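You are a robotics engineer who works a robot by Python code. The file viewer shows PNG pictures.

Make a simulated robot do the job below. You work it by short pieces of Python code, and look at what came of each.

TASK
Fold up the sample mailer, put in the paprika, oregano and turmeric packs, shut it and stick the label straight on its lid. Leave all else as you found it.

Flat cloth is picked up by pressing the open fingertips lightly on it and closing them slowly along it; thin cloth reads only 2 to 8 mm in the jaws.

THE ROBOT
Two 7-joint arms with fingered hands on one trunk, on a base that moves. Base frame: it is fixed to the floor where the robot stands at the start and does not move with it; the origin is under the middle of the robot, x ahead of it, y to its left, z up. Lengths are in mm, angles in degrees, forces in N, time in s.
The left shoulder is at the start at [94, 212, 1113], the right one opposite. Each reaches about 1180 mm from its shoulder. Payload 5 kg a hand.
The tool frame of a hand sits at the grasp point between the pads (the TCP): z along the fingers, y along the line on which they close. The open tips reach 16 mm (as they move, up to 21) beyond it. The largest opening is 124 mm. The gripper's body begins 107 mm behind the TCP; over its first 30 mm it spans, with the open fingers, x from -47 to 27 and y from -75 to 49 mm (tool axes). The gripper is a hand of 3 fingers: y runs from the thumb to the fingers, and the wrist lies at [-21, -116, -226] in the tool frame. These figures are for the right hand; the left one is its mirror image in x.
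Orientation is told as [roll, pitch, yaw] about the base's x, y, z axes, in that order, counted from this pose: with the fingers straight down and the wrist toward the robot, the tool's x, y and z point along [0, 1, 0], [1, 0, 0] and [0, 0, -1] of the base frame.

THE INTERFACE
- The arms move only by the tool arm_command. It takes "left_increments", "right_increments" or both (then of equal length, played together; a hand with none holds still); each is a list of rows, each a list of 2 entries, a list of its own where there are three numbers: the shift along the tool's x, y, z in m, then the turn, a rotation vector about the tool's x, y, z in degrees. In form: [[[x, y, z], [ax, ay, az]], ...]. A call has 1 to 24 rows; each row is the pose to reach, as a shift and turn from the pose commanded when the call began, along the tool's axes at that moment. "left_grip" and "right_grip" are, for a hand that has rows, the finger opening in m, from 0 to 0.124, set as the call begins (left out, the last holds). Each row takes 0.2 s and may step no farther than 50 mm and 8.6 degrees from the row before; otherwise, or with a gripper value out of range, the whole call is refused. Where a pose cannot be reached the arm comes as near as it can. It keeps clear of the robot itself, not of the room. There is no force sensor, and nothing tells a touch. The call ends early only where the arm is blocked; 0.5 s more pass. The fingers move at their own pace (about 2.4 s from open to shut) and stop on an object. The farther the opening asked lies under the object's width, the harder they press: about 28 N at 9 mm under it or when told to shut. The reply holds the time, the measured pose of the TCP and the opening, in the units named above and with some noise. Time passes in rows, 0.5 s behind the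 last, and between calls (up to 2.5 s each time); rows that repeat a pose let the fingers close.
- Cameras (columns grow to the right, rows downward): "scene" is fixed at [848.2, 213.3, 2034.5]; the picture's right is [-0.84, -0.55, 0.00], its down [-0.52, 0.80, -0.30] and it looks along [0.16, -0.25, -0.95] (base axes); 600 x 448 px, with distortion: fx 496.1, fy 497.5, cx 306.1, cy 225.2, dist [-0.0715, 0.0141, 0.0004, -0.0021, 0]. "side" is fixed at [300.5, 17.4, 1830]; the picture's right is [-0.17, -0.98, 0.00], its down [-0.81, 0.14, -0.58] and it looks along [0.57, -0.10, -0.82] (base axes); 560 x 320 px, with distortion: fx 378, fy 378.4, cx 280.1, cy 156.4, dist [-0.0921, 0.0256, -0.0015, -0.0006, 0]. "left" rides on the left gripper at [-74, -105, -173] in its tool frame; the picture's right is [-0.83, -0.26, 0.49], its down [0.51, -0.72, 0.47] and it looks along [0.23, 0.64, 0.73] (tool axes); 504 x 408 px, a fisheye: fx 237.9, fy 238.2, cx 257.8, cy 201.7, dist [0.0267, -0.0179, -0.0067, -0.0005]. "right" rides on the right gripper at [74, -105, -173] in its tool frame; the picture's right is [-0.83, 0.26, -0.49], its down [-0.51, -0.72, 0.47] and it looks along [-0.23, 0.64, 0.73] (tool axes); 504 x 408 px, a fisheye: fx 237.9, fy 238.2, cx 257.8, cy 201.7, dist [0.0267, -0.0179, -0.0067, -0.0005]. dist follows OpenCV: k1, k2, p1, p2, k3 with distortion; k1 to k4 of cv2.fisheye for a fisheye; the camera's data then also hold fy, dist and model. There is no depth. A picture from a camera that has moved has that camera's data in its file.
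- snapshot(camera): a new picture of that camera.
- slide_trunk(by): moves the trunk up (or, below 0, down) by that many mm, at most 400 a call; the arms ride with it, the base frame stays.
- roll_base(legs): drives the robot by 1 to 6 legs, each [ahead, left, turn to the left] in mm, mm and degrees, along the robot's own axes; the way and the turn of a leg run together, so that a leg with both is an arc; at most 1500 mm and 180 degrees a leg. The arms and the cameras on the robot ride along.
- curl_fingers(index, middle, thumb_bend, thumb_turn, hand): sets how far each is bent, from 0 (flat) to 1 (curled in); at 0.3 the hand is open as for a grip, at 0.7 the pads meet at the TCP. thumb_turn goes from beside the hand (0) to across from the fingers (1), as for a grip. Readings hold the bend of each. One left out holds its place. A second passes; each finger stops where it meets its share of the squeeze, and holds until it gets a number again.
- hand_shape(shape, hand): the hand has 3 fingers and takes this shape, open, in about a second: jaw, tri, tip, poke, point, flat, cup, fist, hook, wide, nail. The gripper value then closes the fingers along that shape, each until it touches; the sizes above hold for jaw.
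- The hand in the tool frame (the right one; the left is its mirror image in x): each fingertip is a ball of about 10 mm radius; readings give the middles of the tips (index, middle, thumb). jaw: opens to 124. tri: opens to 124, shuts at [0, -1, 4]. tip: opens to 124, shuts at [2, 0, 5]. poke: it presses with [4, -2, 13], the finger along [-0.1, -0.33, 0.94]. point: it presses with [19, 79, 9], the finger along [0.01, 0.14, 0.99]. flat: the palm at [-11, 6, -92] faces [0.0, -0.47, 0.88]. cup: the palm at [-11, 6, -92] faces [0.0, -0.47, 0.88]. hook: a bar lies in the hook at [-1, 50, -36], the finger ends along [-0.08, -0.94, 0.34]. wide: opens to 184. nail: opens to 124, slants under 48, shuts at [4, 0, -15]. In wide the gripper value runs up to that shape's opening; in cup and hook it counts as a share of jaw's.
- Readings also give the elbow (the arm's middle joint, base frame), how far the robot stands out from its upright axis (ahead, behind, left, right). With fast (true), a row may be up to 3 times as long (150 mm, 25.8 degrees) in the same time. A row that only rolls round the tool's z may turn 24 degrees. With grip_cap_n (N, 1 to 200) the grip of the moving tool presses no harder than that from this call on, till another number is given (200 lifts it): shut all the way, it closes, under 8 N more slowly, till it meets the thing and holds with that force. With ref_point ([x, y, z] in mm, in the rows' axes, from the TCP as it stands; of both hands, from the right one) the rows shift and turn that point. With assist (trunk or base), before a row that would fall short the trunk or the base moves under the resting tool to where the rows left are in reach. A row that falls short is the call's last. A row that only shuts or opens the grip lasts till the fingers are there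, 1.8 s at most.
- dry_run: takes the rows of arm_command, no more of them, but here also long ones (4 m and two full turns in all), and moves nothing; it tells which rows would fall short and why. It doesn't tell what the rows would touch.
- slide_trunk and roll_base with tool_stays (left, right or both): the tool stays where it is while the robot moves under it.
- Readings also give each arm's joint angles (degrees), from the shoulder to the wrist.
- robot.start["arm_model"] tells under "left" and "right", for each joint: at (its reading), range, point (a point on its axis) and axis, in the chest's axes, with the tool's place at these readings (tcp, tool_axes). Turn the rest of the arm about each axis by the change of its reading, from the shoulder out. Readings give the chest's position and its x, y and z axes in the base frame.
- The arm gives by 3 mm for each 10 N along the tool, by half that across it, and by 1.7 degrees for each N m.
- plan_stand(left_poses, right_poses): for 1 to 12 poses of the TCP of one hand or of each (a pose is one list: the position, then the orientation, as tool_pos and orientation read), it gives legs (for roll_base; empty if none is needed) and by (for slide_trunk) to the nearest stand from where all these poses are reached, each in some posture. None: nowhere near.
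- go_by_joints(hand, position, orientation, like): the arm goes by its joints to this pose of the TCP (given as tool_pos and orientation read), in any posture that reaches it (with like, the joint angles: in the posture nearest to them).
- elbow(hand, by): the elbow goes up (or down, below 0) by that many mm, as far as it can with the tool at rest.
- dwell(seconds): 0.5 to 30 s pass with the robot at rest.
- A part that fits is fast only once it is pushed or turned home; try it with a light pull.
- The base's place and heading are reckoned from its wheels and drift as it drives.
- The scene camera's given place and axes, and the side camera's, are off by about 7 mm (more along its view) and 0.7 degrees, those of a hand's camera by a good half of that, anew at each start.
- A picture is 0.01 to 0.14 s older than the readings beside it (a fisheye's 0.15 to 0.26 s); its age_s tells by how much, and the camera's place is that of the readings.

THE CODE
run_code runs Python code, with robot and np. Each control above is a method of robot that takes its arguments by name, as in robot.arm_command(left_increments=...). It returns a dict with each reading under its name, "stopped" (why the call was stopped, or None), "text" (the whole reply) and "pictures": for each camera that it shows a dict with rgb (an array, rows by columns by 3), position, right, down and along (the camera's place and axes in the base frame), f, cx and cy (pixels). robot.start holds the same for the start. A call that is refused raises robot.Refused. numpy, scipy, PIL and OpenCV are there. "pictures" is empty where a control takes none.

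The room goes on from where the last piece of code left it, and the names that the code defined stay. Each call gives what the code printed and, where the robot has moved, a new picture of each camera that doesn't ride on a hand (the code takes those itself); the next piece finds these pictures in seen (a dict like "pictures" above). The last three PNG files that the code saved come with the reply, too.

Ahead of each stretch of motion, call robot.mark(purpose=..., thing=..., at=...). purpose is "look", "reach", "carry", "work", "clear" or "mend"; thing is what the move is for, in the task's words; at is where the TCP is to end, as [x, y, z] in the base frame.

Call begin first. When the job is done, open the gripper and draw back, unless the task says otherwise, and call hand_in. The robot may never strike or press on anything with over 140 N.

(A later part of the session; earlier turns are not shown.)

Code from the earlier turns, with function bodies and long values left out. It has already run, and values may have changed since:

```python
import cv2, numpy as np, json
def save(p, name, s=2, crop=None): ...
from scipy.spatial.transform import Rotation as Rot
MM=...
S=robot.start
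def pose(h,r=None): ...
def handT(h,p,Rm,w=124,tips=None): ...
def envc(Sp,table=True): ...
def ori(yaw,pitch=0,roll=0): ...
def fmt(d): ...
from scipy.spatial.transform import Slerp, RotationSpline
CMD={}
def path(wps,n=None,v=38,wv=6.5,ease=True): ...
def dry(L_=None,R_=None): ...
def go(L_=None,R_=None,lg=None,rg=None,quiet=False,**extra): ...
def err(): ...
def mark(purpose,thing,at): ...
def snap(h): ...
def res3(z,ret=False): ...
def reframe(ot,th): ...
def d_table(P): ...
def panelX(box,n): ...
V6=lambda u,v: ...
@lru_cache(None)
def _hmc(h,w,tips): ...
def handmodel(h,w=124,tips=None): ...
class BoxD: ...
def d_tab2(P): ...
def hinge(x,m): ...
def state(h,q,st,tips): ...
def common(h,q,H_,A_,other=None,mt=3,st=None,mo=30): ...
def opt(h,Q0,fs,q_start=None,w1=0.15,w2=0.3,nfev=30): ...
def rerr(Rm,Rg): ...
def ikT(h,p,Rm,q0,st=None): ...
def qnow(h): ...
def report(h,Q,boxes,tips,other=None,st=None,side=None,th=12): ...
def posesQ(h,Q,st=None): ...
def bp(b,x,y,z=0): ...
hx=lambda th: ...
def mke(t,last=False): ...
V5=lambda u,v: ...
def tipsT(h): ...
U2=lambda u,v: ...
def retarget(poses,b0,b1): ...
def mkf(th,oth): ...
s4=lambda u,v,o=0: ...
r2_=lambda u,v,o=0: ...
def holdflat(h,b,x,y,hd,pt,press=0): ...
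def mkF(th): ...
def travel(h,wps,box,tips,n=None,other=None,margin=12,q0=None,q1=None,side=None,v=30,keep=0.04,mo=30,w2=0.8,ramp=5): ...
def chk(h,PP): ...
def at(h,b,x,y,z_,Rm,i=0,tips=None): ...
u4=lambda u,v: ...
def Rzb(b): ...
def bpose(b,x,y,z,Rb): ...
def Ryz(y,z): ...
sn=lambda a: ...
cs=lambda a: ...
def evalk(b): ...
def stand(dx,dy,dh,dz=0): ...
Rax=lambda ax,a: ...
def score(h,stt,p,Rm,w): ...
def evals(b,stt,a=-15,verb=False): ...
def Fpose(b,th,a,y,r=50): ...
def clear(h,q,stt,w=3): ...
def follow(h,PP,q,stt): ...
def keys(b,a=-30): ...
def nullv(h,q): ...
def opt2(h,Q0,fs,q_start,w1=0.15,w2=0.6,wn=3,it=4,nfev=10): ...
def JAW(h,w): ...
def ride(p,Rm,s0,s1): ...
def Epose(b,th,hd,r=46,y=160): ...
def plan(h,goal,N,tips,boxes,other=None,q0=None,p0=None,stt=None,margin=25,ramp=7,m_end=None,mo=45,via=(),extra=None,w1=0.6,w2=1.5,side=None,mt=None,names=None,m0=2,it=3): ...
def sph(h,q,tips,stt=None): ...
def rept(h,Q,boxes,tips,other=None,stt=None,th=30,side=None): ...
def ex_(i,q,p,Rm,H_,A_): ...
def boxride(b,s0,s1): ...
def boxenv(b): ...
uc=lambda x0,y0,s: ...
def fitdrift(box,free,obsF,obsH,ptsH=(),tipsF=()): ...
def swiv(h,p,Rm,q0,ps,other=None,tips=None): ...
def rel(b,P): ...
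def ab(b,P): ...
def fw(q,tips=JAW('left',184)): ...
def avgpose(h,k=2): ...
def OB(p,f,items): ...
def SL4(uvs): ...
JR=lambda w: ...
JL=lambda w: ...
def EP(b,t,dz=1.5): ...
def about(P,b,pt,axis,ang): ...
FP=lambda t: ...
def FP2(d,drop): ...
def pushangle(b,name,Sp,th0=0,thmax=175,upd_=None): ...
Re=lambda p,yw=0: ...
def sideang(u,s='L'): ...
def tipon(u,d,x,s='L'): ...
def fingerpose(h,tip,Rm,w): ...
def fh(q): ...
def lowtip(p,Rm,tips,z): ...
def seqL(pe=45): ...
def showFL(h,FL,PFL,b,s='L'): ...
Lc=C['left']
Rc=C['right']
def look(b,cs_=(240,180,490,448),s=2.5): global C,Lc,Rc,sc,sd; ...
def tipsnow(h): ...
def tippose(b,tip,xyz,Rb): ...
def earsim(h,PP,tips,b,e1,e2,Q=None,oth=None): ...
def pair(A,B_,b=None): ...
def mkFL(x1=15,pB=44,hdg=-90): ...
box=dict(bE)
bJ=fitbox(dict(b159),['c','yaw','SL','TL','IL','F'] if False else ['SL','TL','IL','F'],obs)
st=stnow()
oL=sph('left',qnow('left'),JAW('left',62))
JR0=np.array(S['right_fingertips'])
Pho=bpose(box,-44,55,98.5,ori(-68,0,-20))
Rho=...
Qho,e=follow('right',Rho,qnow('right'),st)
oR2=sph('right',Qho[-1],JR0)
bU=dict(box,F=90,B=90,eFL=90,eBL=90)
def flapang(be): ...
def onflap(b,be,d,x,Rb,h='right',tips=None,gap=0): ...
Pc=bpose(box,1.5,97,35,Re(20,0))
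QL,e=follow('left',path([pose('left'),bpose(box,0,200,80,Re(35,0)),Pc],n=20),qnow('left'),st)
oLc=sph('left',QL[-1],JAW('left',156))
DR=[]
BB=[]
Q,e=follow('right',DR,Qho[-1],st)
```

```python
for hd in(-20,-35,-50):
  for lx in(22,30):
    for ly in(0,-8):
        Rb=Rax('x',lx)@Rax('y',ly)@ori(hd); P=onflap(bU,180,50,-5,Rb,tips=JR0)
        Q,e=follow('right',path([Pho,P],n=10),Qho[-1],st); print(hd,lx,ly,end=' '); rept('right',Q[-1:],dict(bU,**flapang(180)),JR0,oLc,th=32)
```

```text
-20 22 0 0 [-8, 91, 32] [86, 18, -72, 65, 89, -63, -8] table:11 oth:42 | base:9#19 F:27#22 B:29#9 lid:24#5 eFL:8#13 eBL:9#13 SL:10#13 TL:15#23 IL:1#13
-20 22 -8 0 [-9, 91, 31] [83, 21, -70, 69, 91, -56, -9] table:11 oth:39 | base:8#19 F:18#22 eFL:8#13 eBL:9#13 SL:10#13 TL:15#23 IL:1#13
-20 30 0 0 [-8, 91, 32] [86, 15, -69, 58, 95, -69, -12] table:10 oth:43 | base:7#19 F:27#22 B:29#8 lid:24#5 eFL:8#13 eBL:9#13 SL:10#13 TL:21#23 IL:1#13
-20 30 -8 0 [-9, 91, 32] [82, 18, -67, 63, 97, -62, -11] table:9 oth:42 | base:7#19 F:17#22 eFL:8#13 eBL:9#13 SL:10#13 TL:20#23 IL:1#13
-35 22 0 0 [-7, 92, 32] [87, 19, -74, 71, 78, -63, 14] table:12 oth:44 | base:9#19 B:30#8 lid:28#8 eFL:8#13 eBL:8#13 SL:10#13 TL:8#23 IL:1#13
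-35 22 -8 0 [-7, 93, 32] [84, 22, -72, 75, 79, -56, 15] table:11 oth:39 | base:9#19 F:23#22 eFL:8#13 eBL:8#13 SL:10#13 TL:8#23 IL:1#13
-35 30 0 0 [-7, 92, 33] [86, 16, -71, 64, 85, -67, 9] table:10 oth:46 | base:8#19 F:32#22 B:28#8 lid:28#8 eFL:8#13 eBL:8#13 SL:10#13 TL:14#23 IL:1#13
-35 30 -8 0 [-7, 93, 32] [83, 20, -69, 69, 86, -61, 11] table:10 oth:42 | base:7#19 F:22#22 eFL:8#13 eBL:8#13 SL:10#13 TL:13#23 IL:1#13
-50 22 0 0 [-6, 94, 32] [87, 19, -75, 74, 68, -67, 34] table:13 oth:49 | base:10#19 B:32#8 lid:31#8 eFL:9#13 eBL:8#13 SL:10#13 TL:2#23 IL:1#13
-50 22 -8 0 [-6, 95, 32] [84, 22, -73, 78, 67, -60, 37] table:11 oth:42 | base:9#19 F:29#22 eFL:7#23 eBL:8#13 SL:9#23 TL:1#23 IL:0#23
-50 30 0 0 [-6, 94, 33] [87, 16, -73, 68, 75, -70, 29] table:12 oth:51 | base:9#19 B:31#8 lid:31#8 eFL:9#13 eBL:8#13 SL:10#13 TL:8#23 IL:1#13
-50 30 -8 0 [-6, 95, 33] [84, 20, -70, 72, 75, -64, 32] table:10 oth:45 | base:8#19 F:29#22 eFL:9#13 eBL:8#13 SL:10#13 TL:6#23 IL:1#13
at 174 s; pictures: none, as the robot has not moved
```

```python
Pho=bpose(box,-45,55,98.5,ori(-60,-4,-22))
Rho=path([CMD['right'],bpose(box,1,-16,62,ori(-44,0,-13)),bpose(box,-22,10,107,ori(-53,-2,-18)),bpose(box,-42,46,112,ori(-59,-4,-22)),Pho],n=9)
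Qho,e=follow('right',Rho,qnow('right'),st); print(e,chk('right',Rho)); rept('right',Qho[-4:],bJ,JR0,oL); oR2=sph('right',Qho[-1],JR0)
pl,Rl=CMD['left']; Lrel=(pl+[0,0,8.5],Rl)
Pc=bpose(box,1.5,97,35,Re(20,0)); Ppre=bpose(box,1.5,138,42,Re(20,0))
N=17; tl=[JAW('left',min(184,62+10.4*max(i-0.5,0))) for i in range(N)]
QL,PL=plan('left',Ppre,N,tl,bJ,other=oR2,p0=Lrel,via=[bpose(box,18,135,108,ori(-82,26,8)),bpose(box,8,195,75,Slerp([0,1],Rot.from_matrix([ori(-90,23),Re(20,0)]))(0.65).as_matrix())],margin=18,m_end=8,mo=22,m0=0,ramp=6)
rept('left',QL,bJ,tl,oR2,th=22)
PL2=path([Ppre,Pc],n=3); Q2,e=follow('left',PL2,QL[-1],st); rept('left',Q2,bJ,JAW('left',184),oR2,th=22)
```

```text
0.26720179514574166 (24, np.float64(4.0))
0 [-26, 16, 109] [88, 25, -69, 78, 64, -57, 36] oth:25 | IL:24#13
1 [-36, 34, 111] [86, 27, -69, 83, 63, -58, 42] oth:19 | IL:16#19
2 [-43, 47, 112] [86, 29, -68, 86, 62, -58, 46] oth:19 | IL:12#19
3 [-45, 55, 99] [84, 29, -69, 87, 60, -58, 48] oth:20 | IL:-2#19
cost 180 ikerr 0.0 step 16 6.1
0 [14, 110, 85] [72, 49, -69, 111, 11, -49, 67] oth:26 | SL:17#26 TL:21#26 IL:6#19
1 [12, 122, 92] [69, 49, -66, 114, 7, -52, 73] oth:32 | IL:12#19
2 [9, 134, 96] [65, 49, -64, 116, 4, -54, 79] oth:40 | TL:21#19 IL:18#19
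3 [7, 146, 98] [62, 50, -61, 119, 0, -56, 85] oth:49 | TL:21#19 IL:20#19
4 [4, 157, 98] [59, 49, -59, 120, -4, -58, 91] oth:57 | eBL:21#19 TL:21#19 IL:21#19
5 [1, 166, 95] [55, 49, -57, 121, -7, -59, 97] oth:65 | eBL:20#19 TL:21#19 IL:21#19
6 [-2, 174, 89] [52, 48, -56, 122, -11, -61, 102] oth:72 | eBL:18#19 SL:21#19 TL:20#19 IL:20#19
7 [-5, 180, 80] [49, 46, -54, 122, -15, -63, 108]  | eBL:18#19 SL:18#19 TL:18#19 IL:20#19 dL:21#16
8 [-8, 184, 68] [46, 45, -53, 122, -18, -64, 113]  | eBL:20#13 SL:20#19 TL:20#19 IL:22#13 dL:18#16
9 [-8, 186, 57] [43, 43, -52, 121, -21, -66, 118]  | eBL:21#13 SL:20#13 TL:20#13 dL:20#17
10 [-8, 186, 46] [41, 40, -50, 120, -24, -67, 123]  | SL:22#13 TL:22#13
11 [-7, 183, 38] [39, 38, -49, 119, -27, -68, 127]  | dL:18#13
12 [-6, 178, 33] [37, 35, -48, 117, -30, -70, 131] table:40 | dL:18#13
13 [-4, 169, 33] [37, 32, -47, 115, -33, -71, 136] table:34 | dL:20#13
14 [-1, 159, 35] [36, 29, -45, 113, -36, -72, 140] table:30 | dL:21#13
15 [0, 148, 38] [36, 26, -44, 111, -38, -74, 144] table:27 | 
16 [2, 138, 42] [36, 23, -43, 109, -41, -75, 148] table:23 | 
0 [1, 126, 40] [37, 22, -43, 107, -41, -74, 149] table:21 | F:18#26 B:14#13 eFL:18#26 eBL:14#13 dL:20#12
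1 [1, 109, 37] [39, 21, -43, 105, -41, -73, 149] table:19 | F:6#26 B:2#13 lid:18#13 eFL:6#26 eBL:2#13 SL:15#13 dL:15#11
2 [1, 97, 35] [40, 20, -43, 103, -40, -73, 149] table:17 oth:77 | F:1#25 B:-1#12 lid:14#12 eFL:1#25 eBL:-1#12 SL:8#25 TL:22#11 dL:12#10
at 174 s; pictures: none, as the robot has not moved
```

```python
pl,Rl=rel(box,CMD['left']); print(pl)
Lsh=[ab(box,(np.array([x,pl[1],z]),Rl)) for x,z in((18,73),(21,80),(32,83),(42,83),(45,83))]
QLs,e=follow('left',Lsh,qnow('left'),st); oL2=sph('left',QLs[-1],JAW('left',62)); rept('left',QLs[-1:],bJ,JAW('left',62))
Pho=bpose(box,-17,60,101,ori(-56,-4,-19))
Rho=[CMD['right']]*2+path([CMD['right'],bpose(box,6,-18,60,ori(-43,0,-12)),bpose(box,-3,10,107,ori(-50,-2,-16)),bpose(box,-15,50,113,ori(-55,-4,-19)),Pho],n=8)
Qho,e=follow('right',Rho,qnow('right'),st); print(e,chk('right',Rho)); rept('right',Qho[2:],bJ,JR0,oL2); oR2=sph('right',Qho[-1],JR0)
print([rel(box,(s_[:3],np.eye(3)))[0].round() for s_ in oR2[[13,19,26]]])
Pc=bpose(box,1.5,97,30,Re(20,0)); Ppre=bpose(box,1.5,130,35,Re(20,0))
N=17; tl=[JAW('left',min(184,62+10.4*max(i-0.5,0))) for i in range(N)]
QL,PL=plan('left',Ppre,N,tl,bJ,other=oR2,q0=QLs[-1],p0=Lsh[-1],via=[bpose(box,30,140,105,ori(-82,26,8)),bpose(box,0,190,70,Slerp([0,1],Rot.from_matrix([ori(-90,23),Re(20,0)]))(0.6).as_matrix())],margin=20,m_end=10,mo=22,m0=0,ramp=6)
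rept('left',QL,bJ,tl,oR2,th=22)
dry(Lsh,Rho)
```

```text
[18.         97.51087954 66.84033705]
0 [45, 98, 83] [76, 50, -72, 107, 19, -45, 59]  | B:30#19 lid:29#19 eBL:11#26 SL:6#26 TL:12#26 IL:3#13 dL:28#3
0.2429376119514968 (28, np.float64(3.5))
0 [10, -23, 29] [88, 14, -72, 57, 70, -54, 9] table:11 oth:52 | base:9#19
1 [8, -20, 47] [88, 16, -71, 61, 69, -53, 13] table:29 oth:56 | base:27#19
2 [5, -16, 68] [88, 18, -71, 65, 67, -53, 18] oth:54 | 
3 [1, -5, 93] [89, 20, -70, 70, 66, -55, 24] oth:43 | IL:27#13
4 [-3, 11, 107] [89, 22, -70, 74, 65, -57, 31] oth:30 | IL:24#13
5 [-10, 33, 112] [88, 23, -70, 79, 64, -58, 37] oth:20 | IL:18#19
6 [-15, 50, 113] [88, 25, -70, 83, 62, -59, 41] oth:14 | IL:14#19
7 [-17, 60, 101] [86, 25, -70, 84, 60, -59, 44] oth:13 | IL:1#19
[array([ -7.,  64., 102.]), array([-26.,  48.,  91.]), array([-15.,  54., 101.])]
cost 203 ikerr 0.0 step 14 6.1
0 [42, 110, 87] [73, 51, -69, 110, 14, -48, 66] oth:22 | SL:18#26 TL:21#26 IL:6#19
1 [36, 121, 92] [70, 51, -66, 113, 10, -50, 72] oth:26 | IL:12#19
2 [29, 133, 96] [66, 51, -64, 116, 5, -53, 79] oth:29 | TL:22#19 IL:18#19
3 [22, 144, 98] [62, 51, -62, 118, 0, -55, 85] oth:34 | eBL:22#19 TL:21#19 IL:21#19
4 [15, 154, 97] [59, 50, -59, 120, -4, -57, 91] oth:40 | eBL:21#19 TL:21#19 IL:21#19
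5 [8, 163, 95] [55, 49, -58, 121, -9, -59, 97] oth:46 | eBL:21#19 TL:22#19 IL:22#19
6 [2, 171, 92] [52, 48, -56, 122, -13, -61, 103] oth:51 | eBL:20#19 TL:22#19 IL:22#19
7 [-4, 176, 84] [49, 46, -54, 122, -17, -63, 108] oth:58 | eBL:20#19 SL:22#19 TL:22#19
8 [-9, 181, 73] [46, 44, -53, 122, -20, -64, 113] oth:66 | eBL:22#19 SL:21#19 TL:21#19 dL:20#16
9 [-13, 182, 62] [43, 42, -52, 121, -24, -66, 118] oth:75 | eBL:22#13 dL:22#17
10 [-16, 182, 51] [41, 39, -51, 120, -27, -67, 123]  | SL:21#13 TL:21#13
11 [-17, 179, 41] [39, 37, -50, 118, -30, -68, 128]  | 
12 [-17, 173, 34] [38, 34, -49, 116, -32, -70, 132] table:42 | dL:20#13
13 [-14, 164, 32] [37, 31, -47, 114, -35, -71, 136] table:34 | dL:20#13
14 [-9, 153, 32] [37, 28, -46, 112, -37, -72, 141] table:27 | dL:21#13
15 [-4, 141, 33] [37, 25, -44, 110, -39, -73, 145] table:22 | B:19#13 eBL:19#13
16 [1, 130, 35] [37, 22, -43, 107, -41, -74, 149] table:16 | B:19#13 eBL:19#13
  dry: every row is in reach
at 174 s; pictures: scene, side
```

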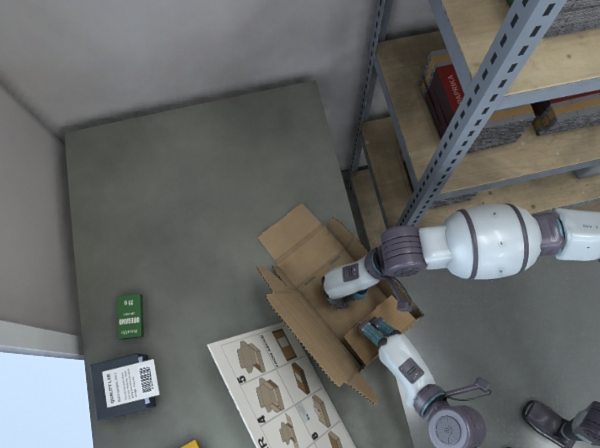

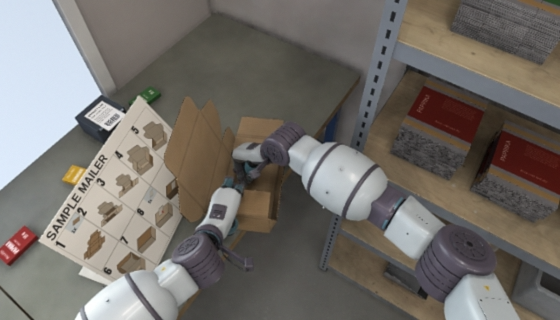

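```python
Pho=bpose(box,-18,64,101,ori(-56,-4,-19))
Rho=[CMD['right']]*4+path([CMD['right'],bpose(box,6,-18,60,ori(-43,0,-12)),bpose(box,-4,10,107,ori(-50,-2,-16)),bpose(box,-17,54,113,ori(-55,-4,-19)),Pho],n=8)
mark('mend','sample mailer, near inner flap',Pho[0])
r=go(Lsh,Rho)
look(bJ)
```

```text
t 177.0 stopped: None base [-22.6, -51.3, -0.2]
left T [-201.1  454.4   81.8] [  0.2 -22.9 -65.4] w 62.1 wide q [ 76  50 -71 107  19 -45  58] elb [-198. 1078.  271.]
right T [-245.7  397.8  104.1] [ 18.9   3.5 -29.7] w 0.0 jaw q [ 86  26 -70  86  60 -60  45] elb [-819.  348.  279.]
  left meas-cmd [ 0.8 -0.8 -1.2] [ 0.2 -0.1 -0.1] tips [[-8, 41, 4], [15, 40, 4], [-1, -42, 4]]
  right meas-cmd [-0.7 -0.5  3.1] [-0.3 -0.2  0.2] tips [[9, 2, 3], [-17, 6, 5], [-3, 7, 0]]
at 177 s; pictures: scene, side, a.png, b.png, c.png
```

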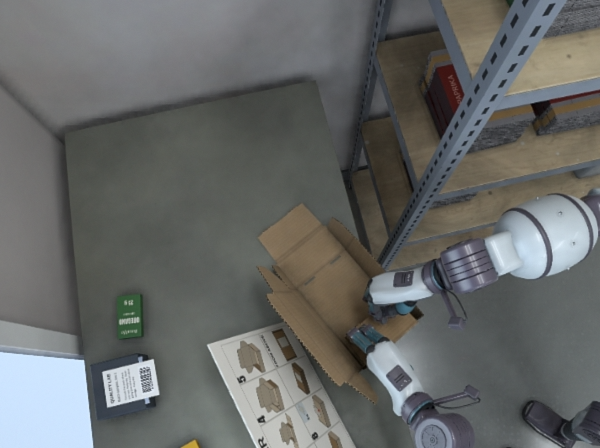

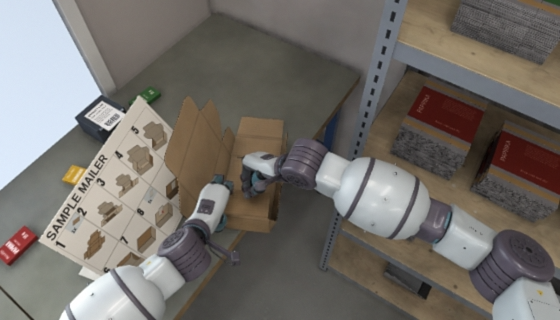

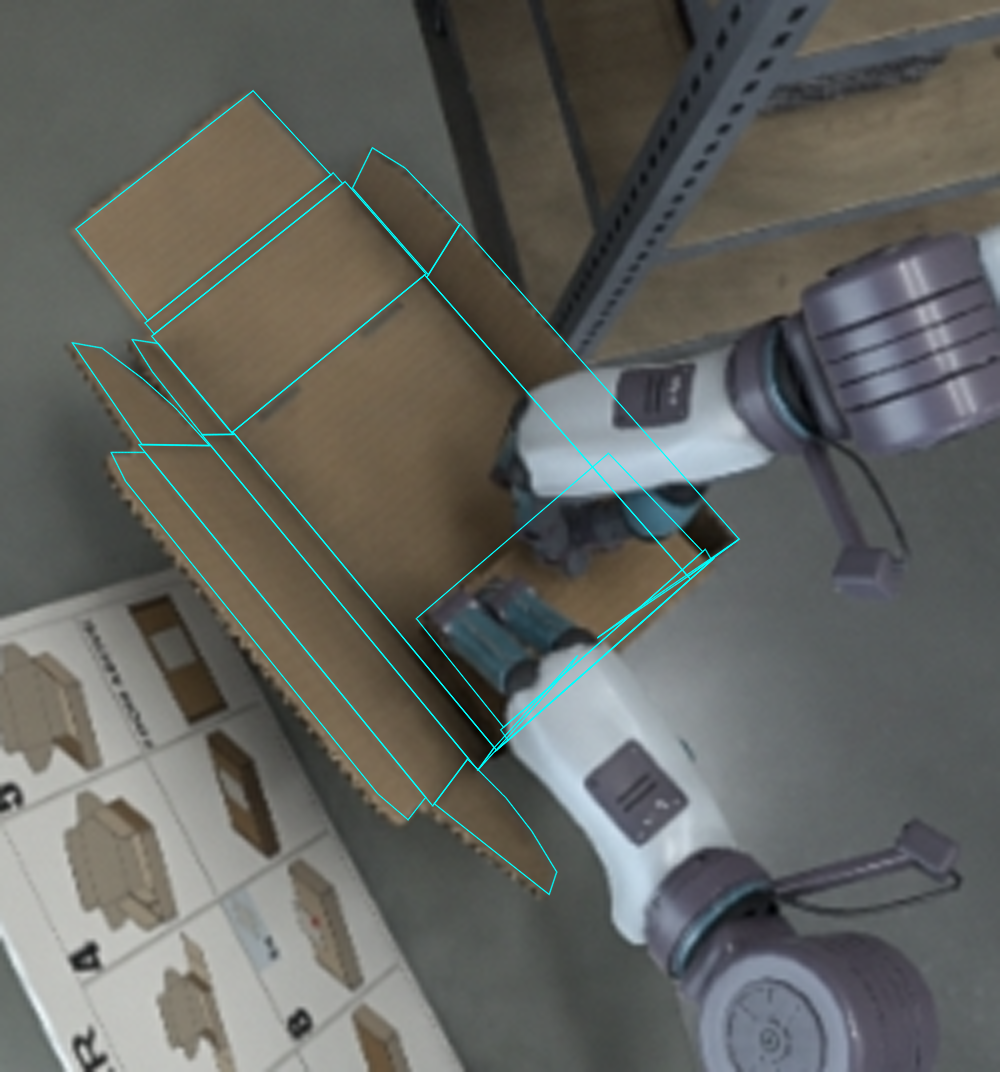

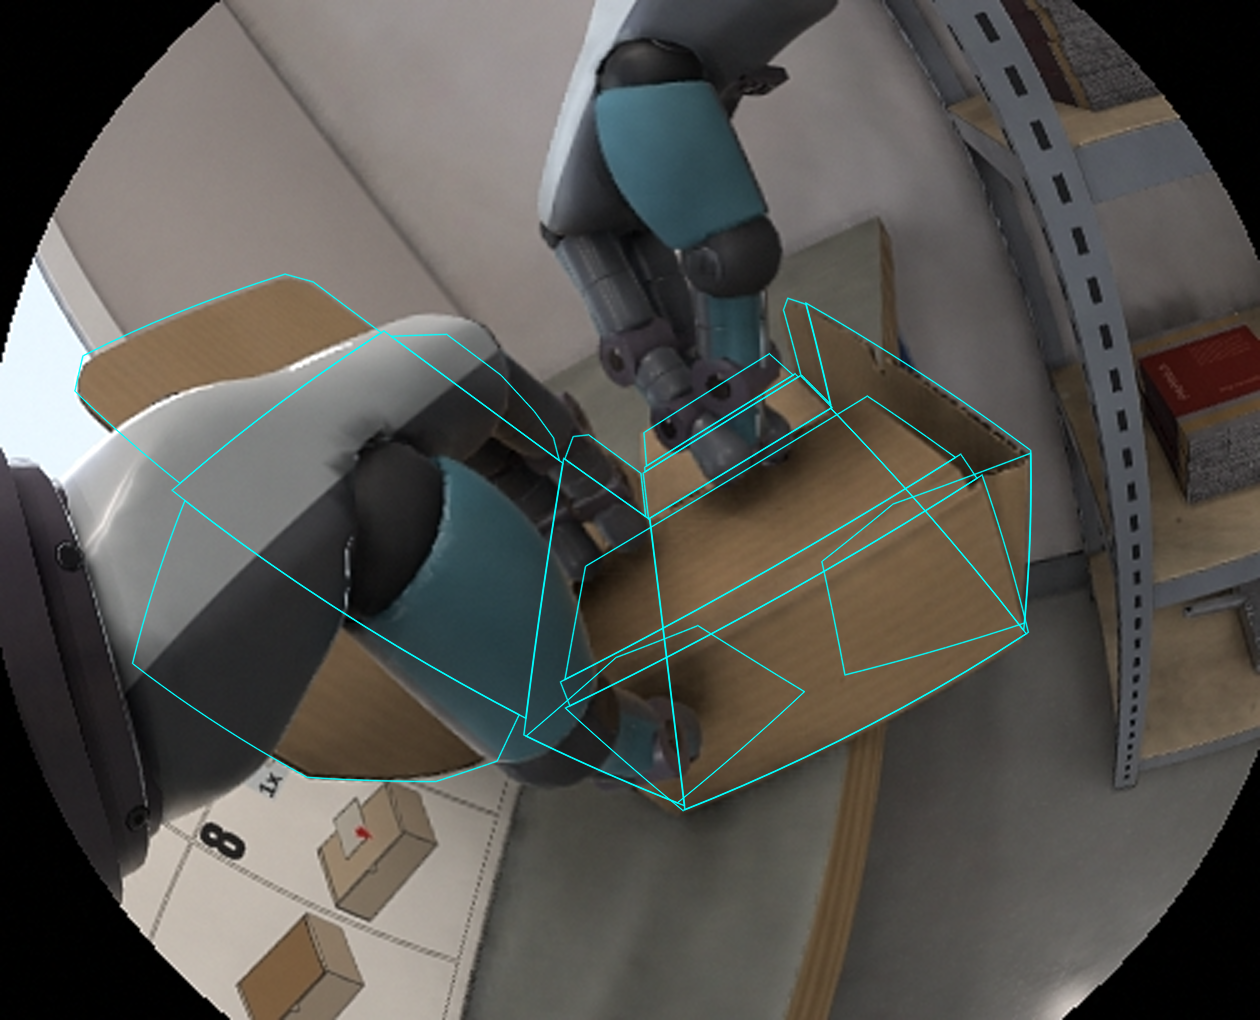

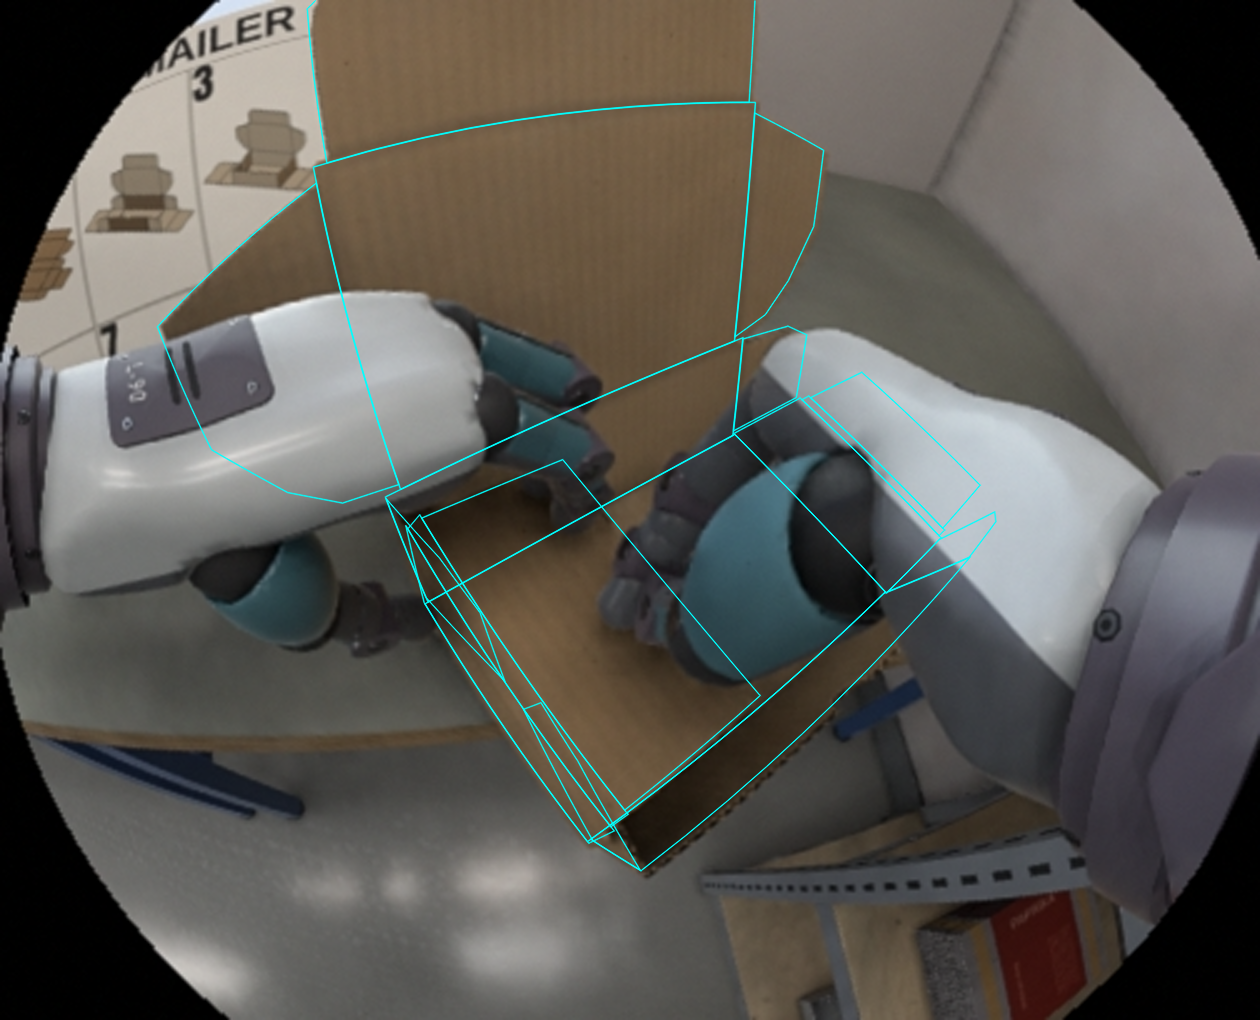

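```python
bJ.update(SL=89,TL=50,IL=42)
oR2=sph('right',qnow('right'),JR0)
QL,PL=plan('left',Ppre,N,tl,bJ,other=oR2,p0=CMD['left'],via=[bpose(box,30,140,105,ori(-82,26,8)),bpose(box,0,190,70,Slerp([0,1],Rot.from_matrix([ori(-90,23),Re(20,0)]))(0.6).as_matrix())],margin=20,m_end=10,mo=22,m0=0,ramp=6)
rept('left',QL[::3],bJ,tl[::3],oR2,th=22)
t=dry(PL)
if 'every row is in reach' in t:
    mark('mend','sample mailer, front and back walls',Pc[0])
    r=go(PL,lg=184); look(bJ)
```

```text
cost 203 ikerr 0.0 step 14 6.1
0 [41, 110, 89] [73, 50, -68, 110, 15, -48, 65] oth:22 | SL:14#26 TL:16#26 IL:6#19
1 [20, 143, 98] [62, 50, -61, 118, 0, -55, 85] oth:30 | IL:21#19
2 [0, 169, 94] [52, 47, -55, 122, -13, -61, 102] oth:46 | eBL:21#19 TL:21#19 IL:21#19
3 [-13, 181, 68] [43, 41, -51, 121, -24, -66, 118] oth:72 | SL:20#19 TL:20#19 dL:21#17
4 [-18, 174, 36] [37, 33, -48, 117, -32, -69, 131] table:44 | dL:20#13
5 [-4, 141, 34] [36, 25, -44, 110, -39, -72, 144] table:22 | B:19#13 eBL:19#13
  dry: every row is in reach
t 181.0 stopped: None base [-22.6, -51.3, -0.2]
left T [-253.   465.5   33.3] [-69.8  -0.1  24.9] w 183.8 wide q [ 36  22 -43 107 -41 -74 149] elb [-427. 1054.   25.]
right T [-246.3  396.5  102.2] [ 18.9   3.8 -29.7] w 0.0 jaw q [ 86  26 -70  86  60 -60  45] elb [-819.  348.  279.]
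  left meas-cmd [ 2.  -0.9 -1.7] [ 0.2 -0.   0.1] tips [[-9, 101, -19], [15, 101, -18], [0, -103, -18]]
  right meas-cmd [-1.4 -1.8  1.2] [-0.1  0.1  0.2] tips [[7, 2, 2], [-17, 7, 5], [-5, 5, -1]]
at 181 s; pictures: scene, side, a.png, b.png, c.png
```

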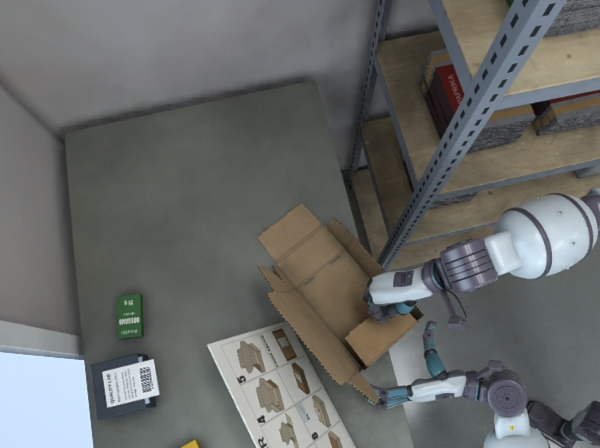

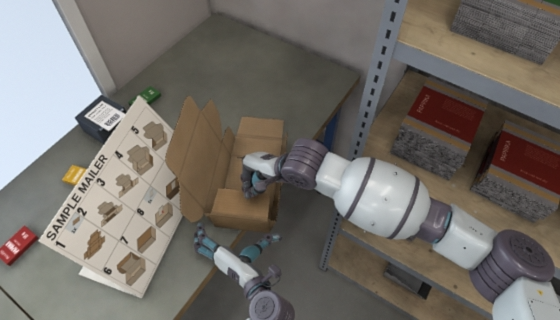

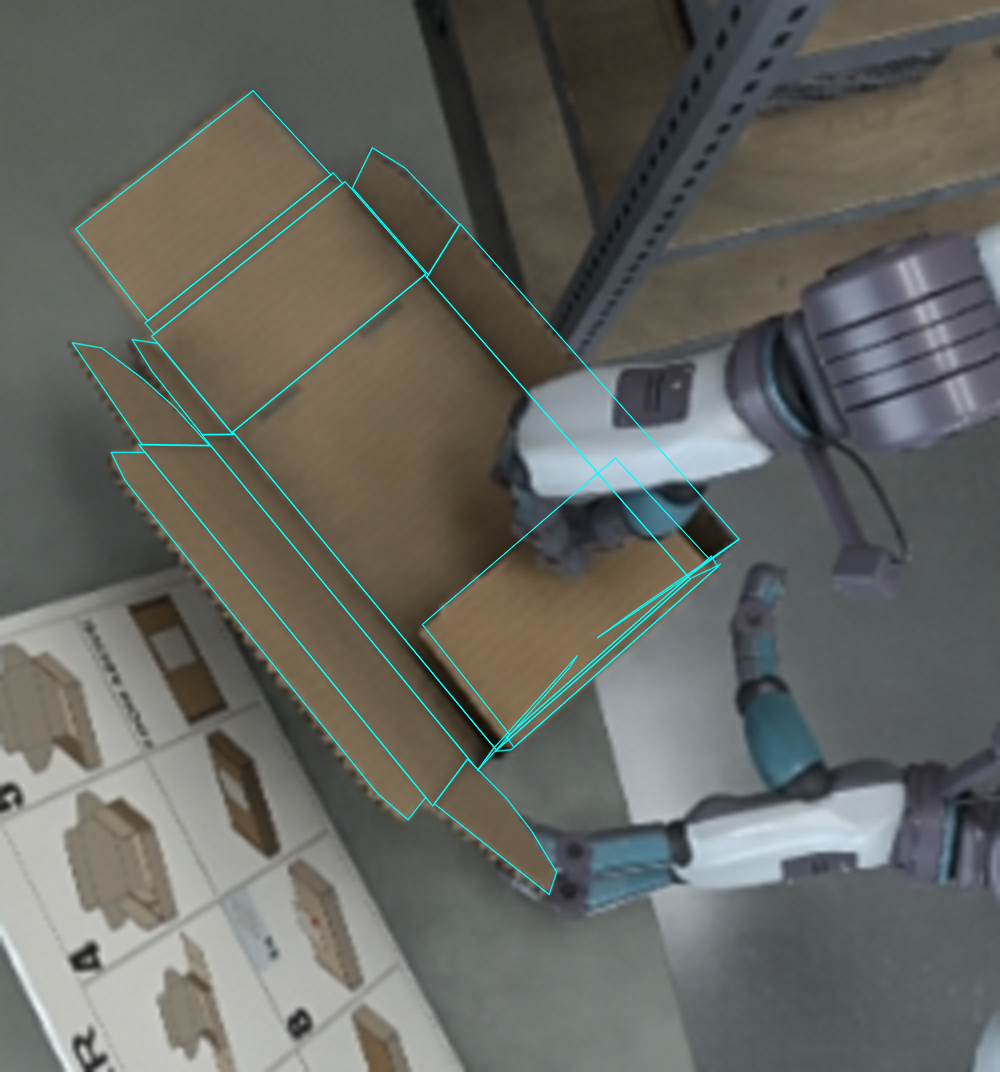

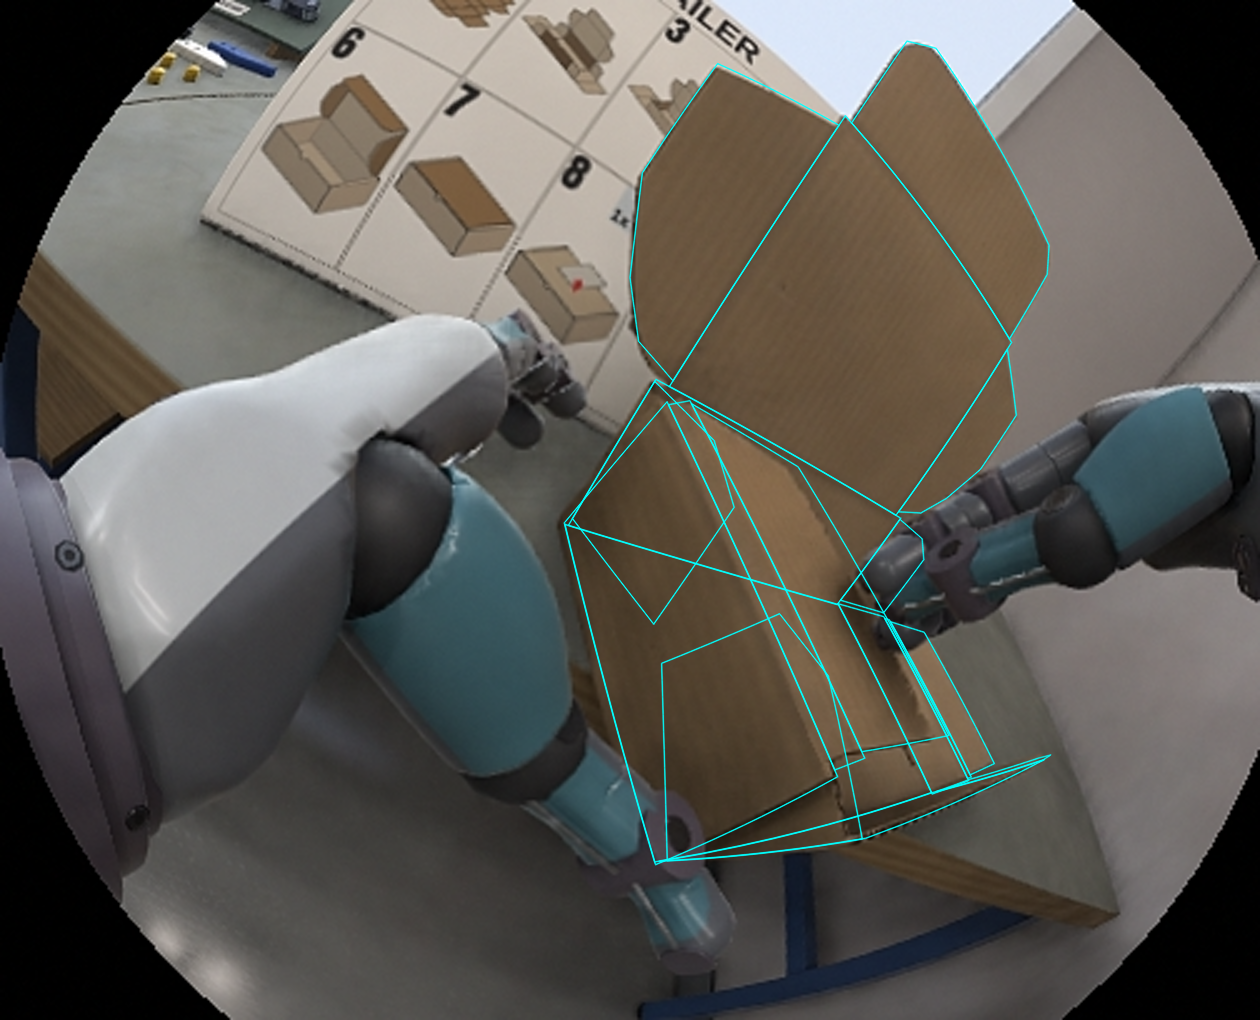

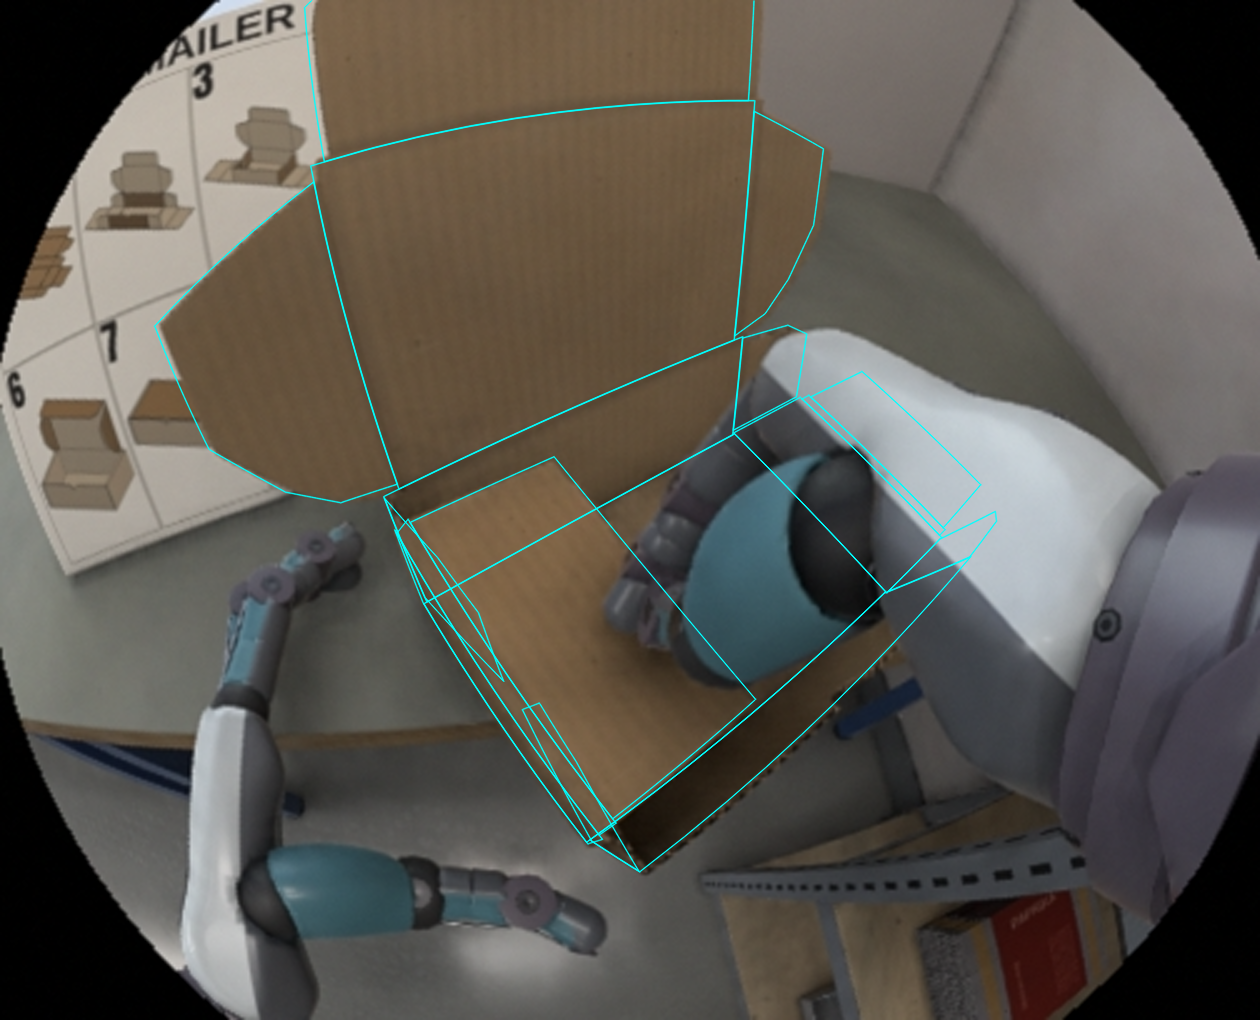

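```python
Pc=bpose(box,1.0,98,31.5,Re(20,0))
mark('work','sample mailer, front and back walls',Pc[0])
r=go(path([CMD['left'],Pc],n=3),quiet=True); err()
r=go([Pc],lg=135,grip_cap_n=10)
print(S['left_grip_width']); bU2=dict(bJ,F=89,B=89,eFL=90,eBL=90,SL=90); look(bU2)
```

```text
left meas-cmd [ 1.6  1.4 -0.8] [ 0.4 -0.1 -0. ] tips [[-9, 101, -19], [15, 101, -18], [0, -103, -20]]
  right meas-cmd [-1.5 -1.8  1.1] [-0.1  0.1  0.2] tips [[7, 2, 2], [-17, 7, 5], [-5, 5, -1]]
t 182.8 stopped: None base [-22.6, -51.3, -0.2]
left T [-240.5  438.3   31.2] [-69.7  -0.2  24.8] w 169.4 wide q [ 39  20 -43 103 -41 -72 149] elb [-424. 1025.   28.]
right T [-246.3  396.7  102.3] [ 18.9   3.7 -29.5] w 0.0 jaw q [ 86  26 -70  86  60 -60  45] elb [-819.  348.  279.]
  left meas-cmd [ 1.5  1.1 -0.3] [ 0.4 -0.1 -0. ] tips [[-10, 99, -17], [15, 88, -5], [0, -95, -12]]
  right meas-cmd [-1.3 -1.6  1.3] [-0.2 -0.   0.4] tips [[7, 2, 2], [-17, 7, 5], [-5, 5, -1]]
169.4
at 183 s; pictures: scene, side, a.png, b.png, c.png
```

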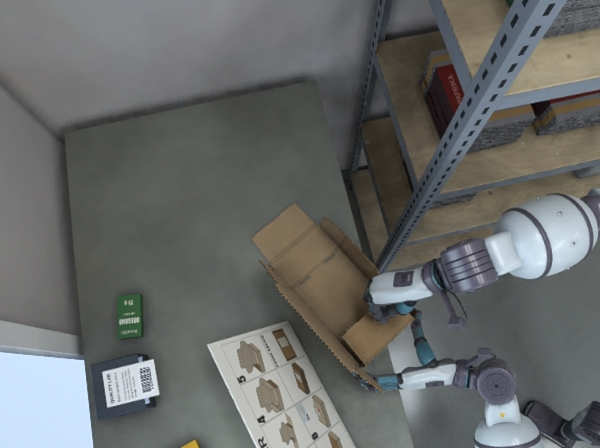

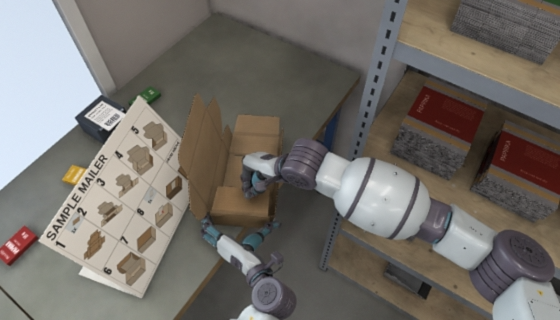

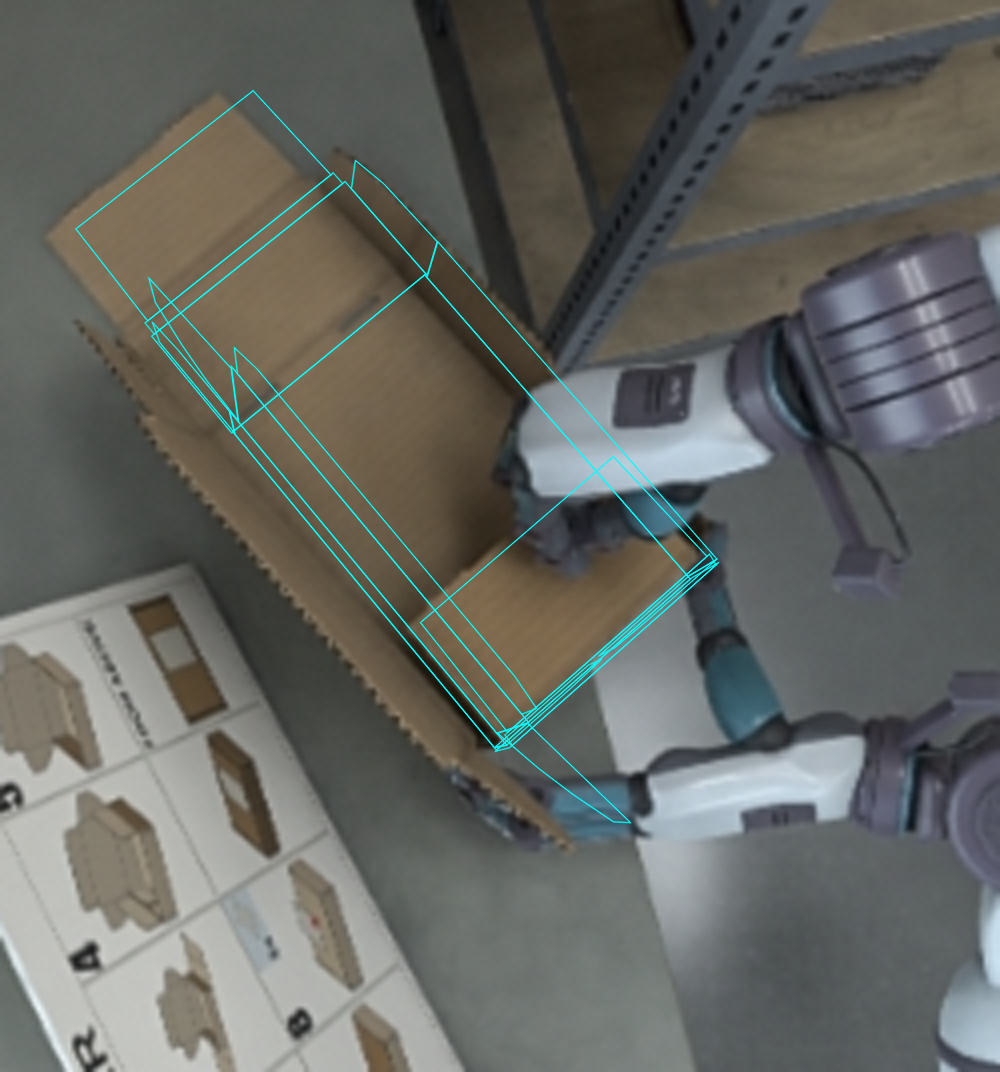

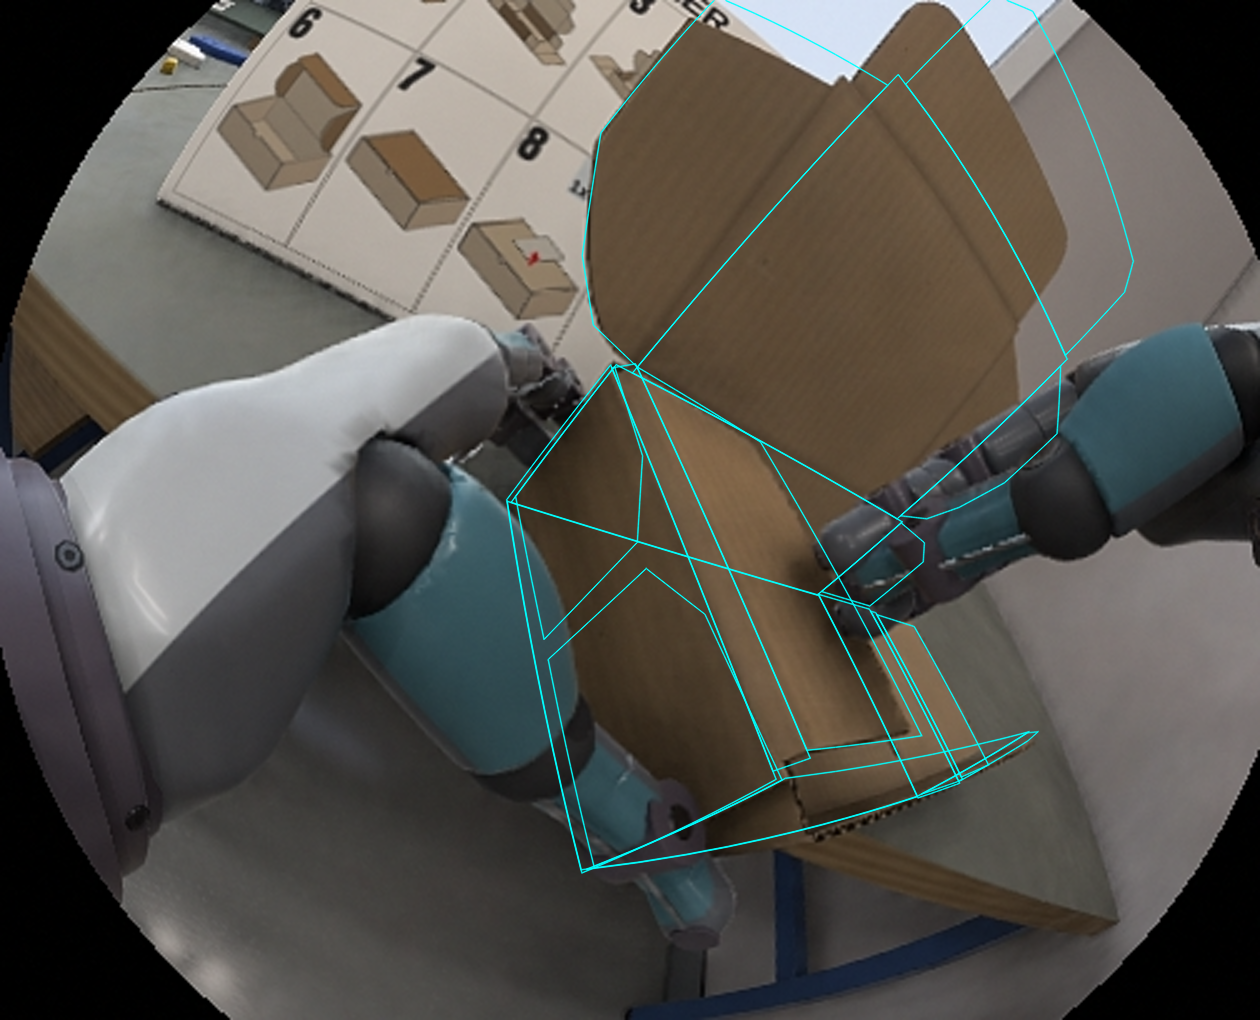

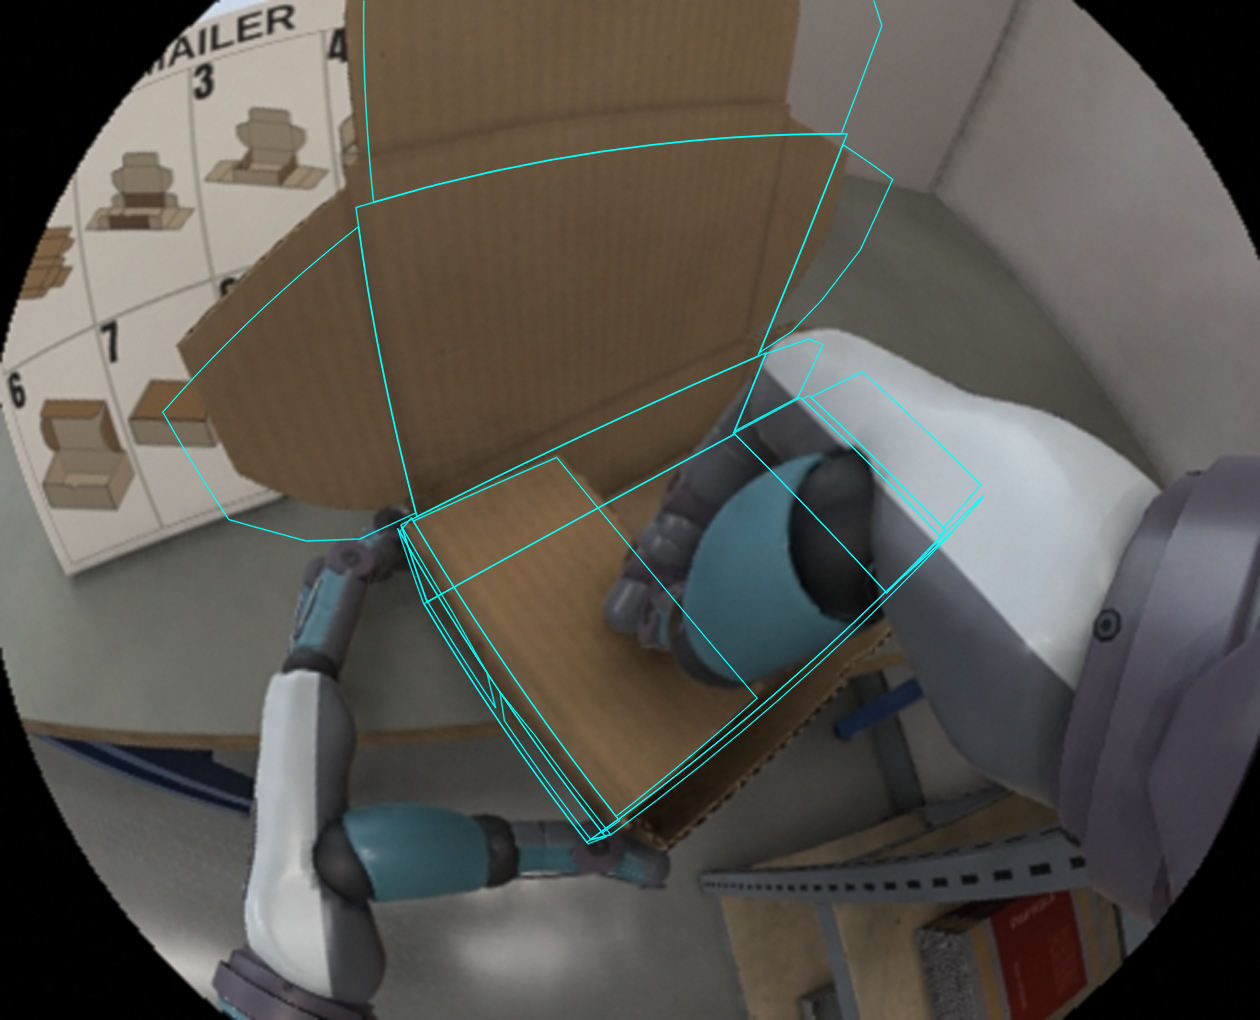

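```python
tt=tipsnow('left')[0]; p,Rm=CMD['left']; print(((tt-p)@Rm).round(1))
look(None)
save(Lc,'b.png',4,(170,100,440,400)); save(Rc,'c.png',4,(100,150,400,408))
```

```text
[[ -8.6  99.5 -15.7]
 [ 15.7  89.9  -3.7]
 [  1.  -94.5 -10. ]]
at 183 s; pictures: scene, side, a.png, b.png, c.png
```

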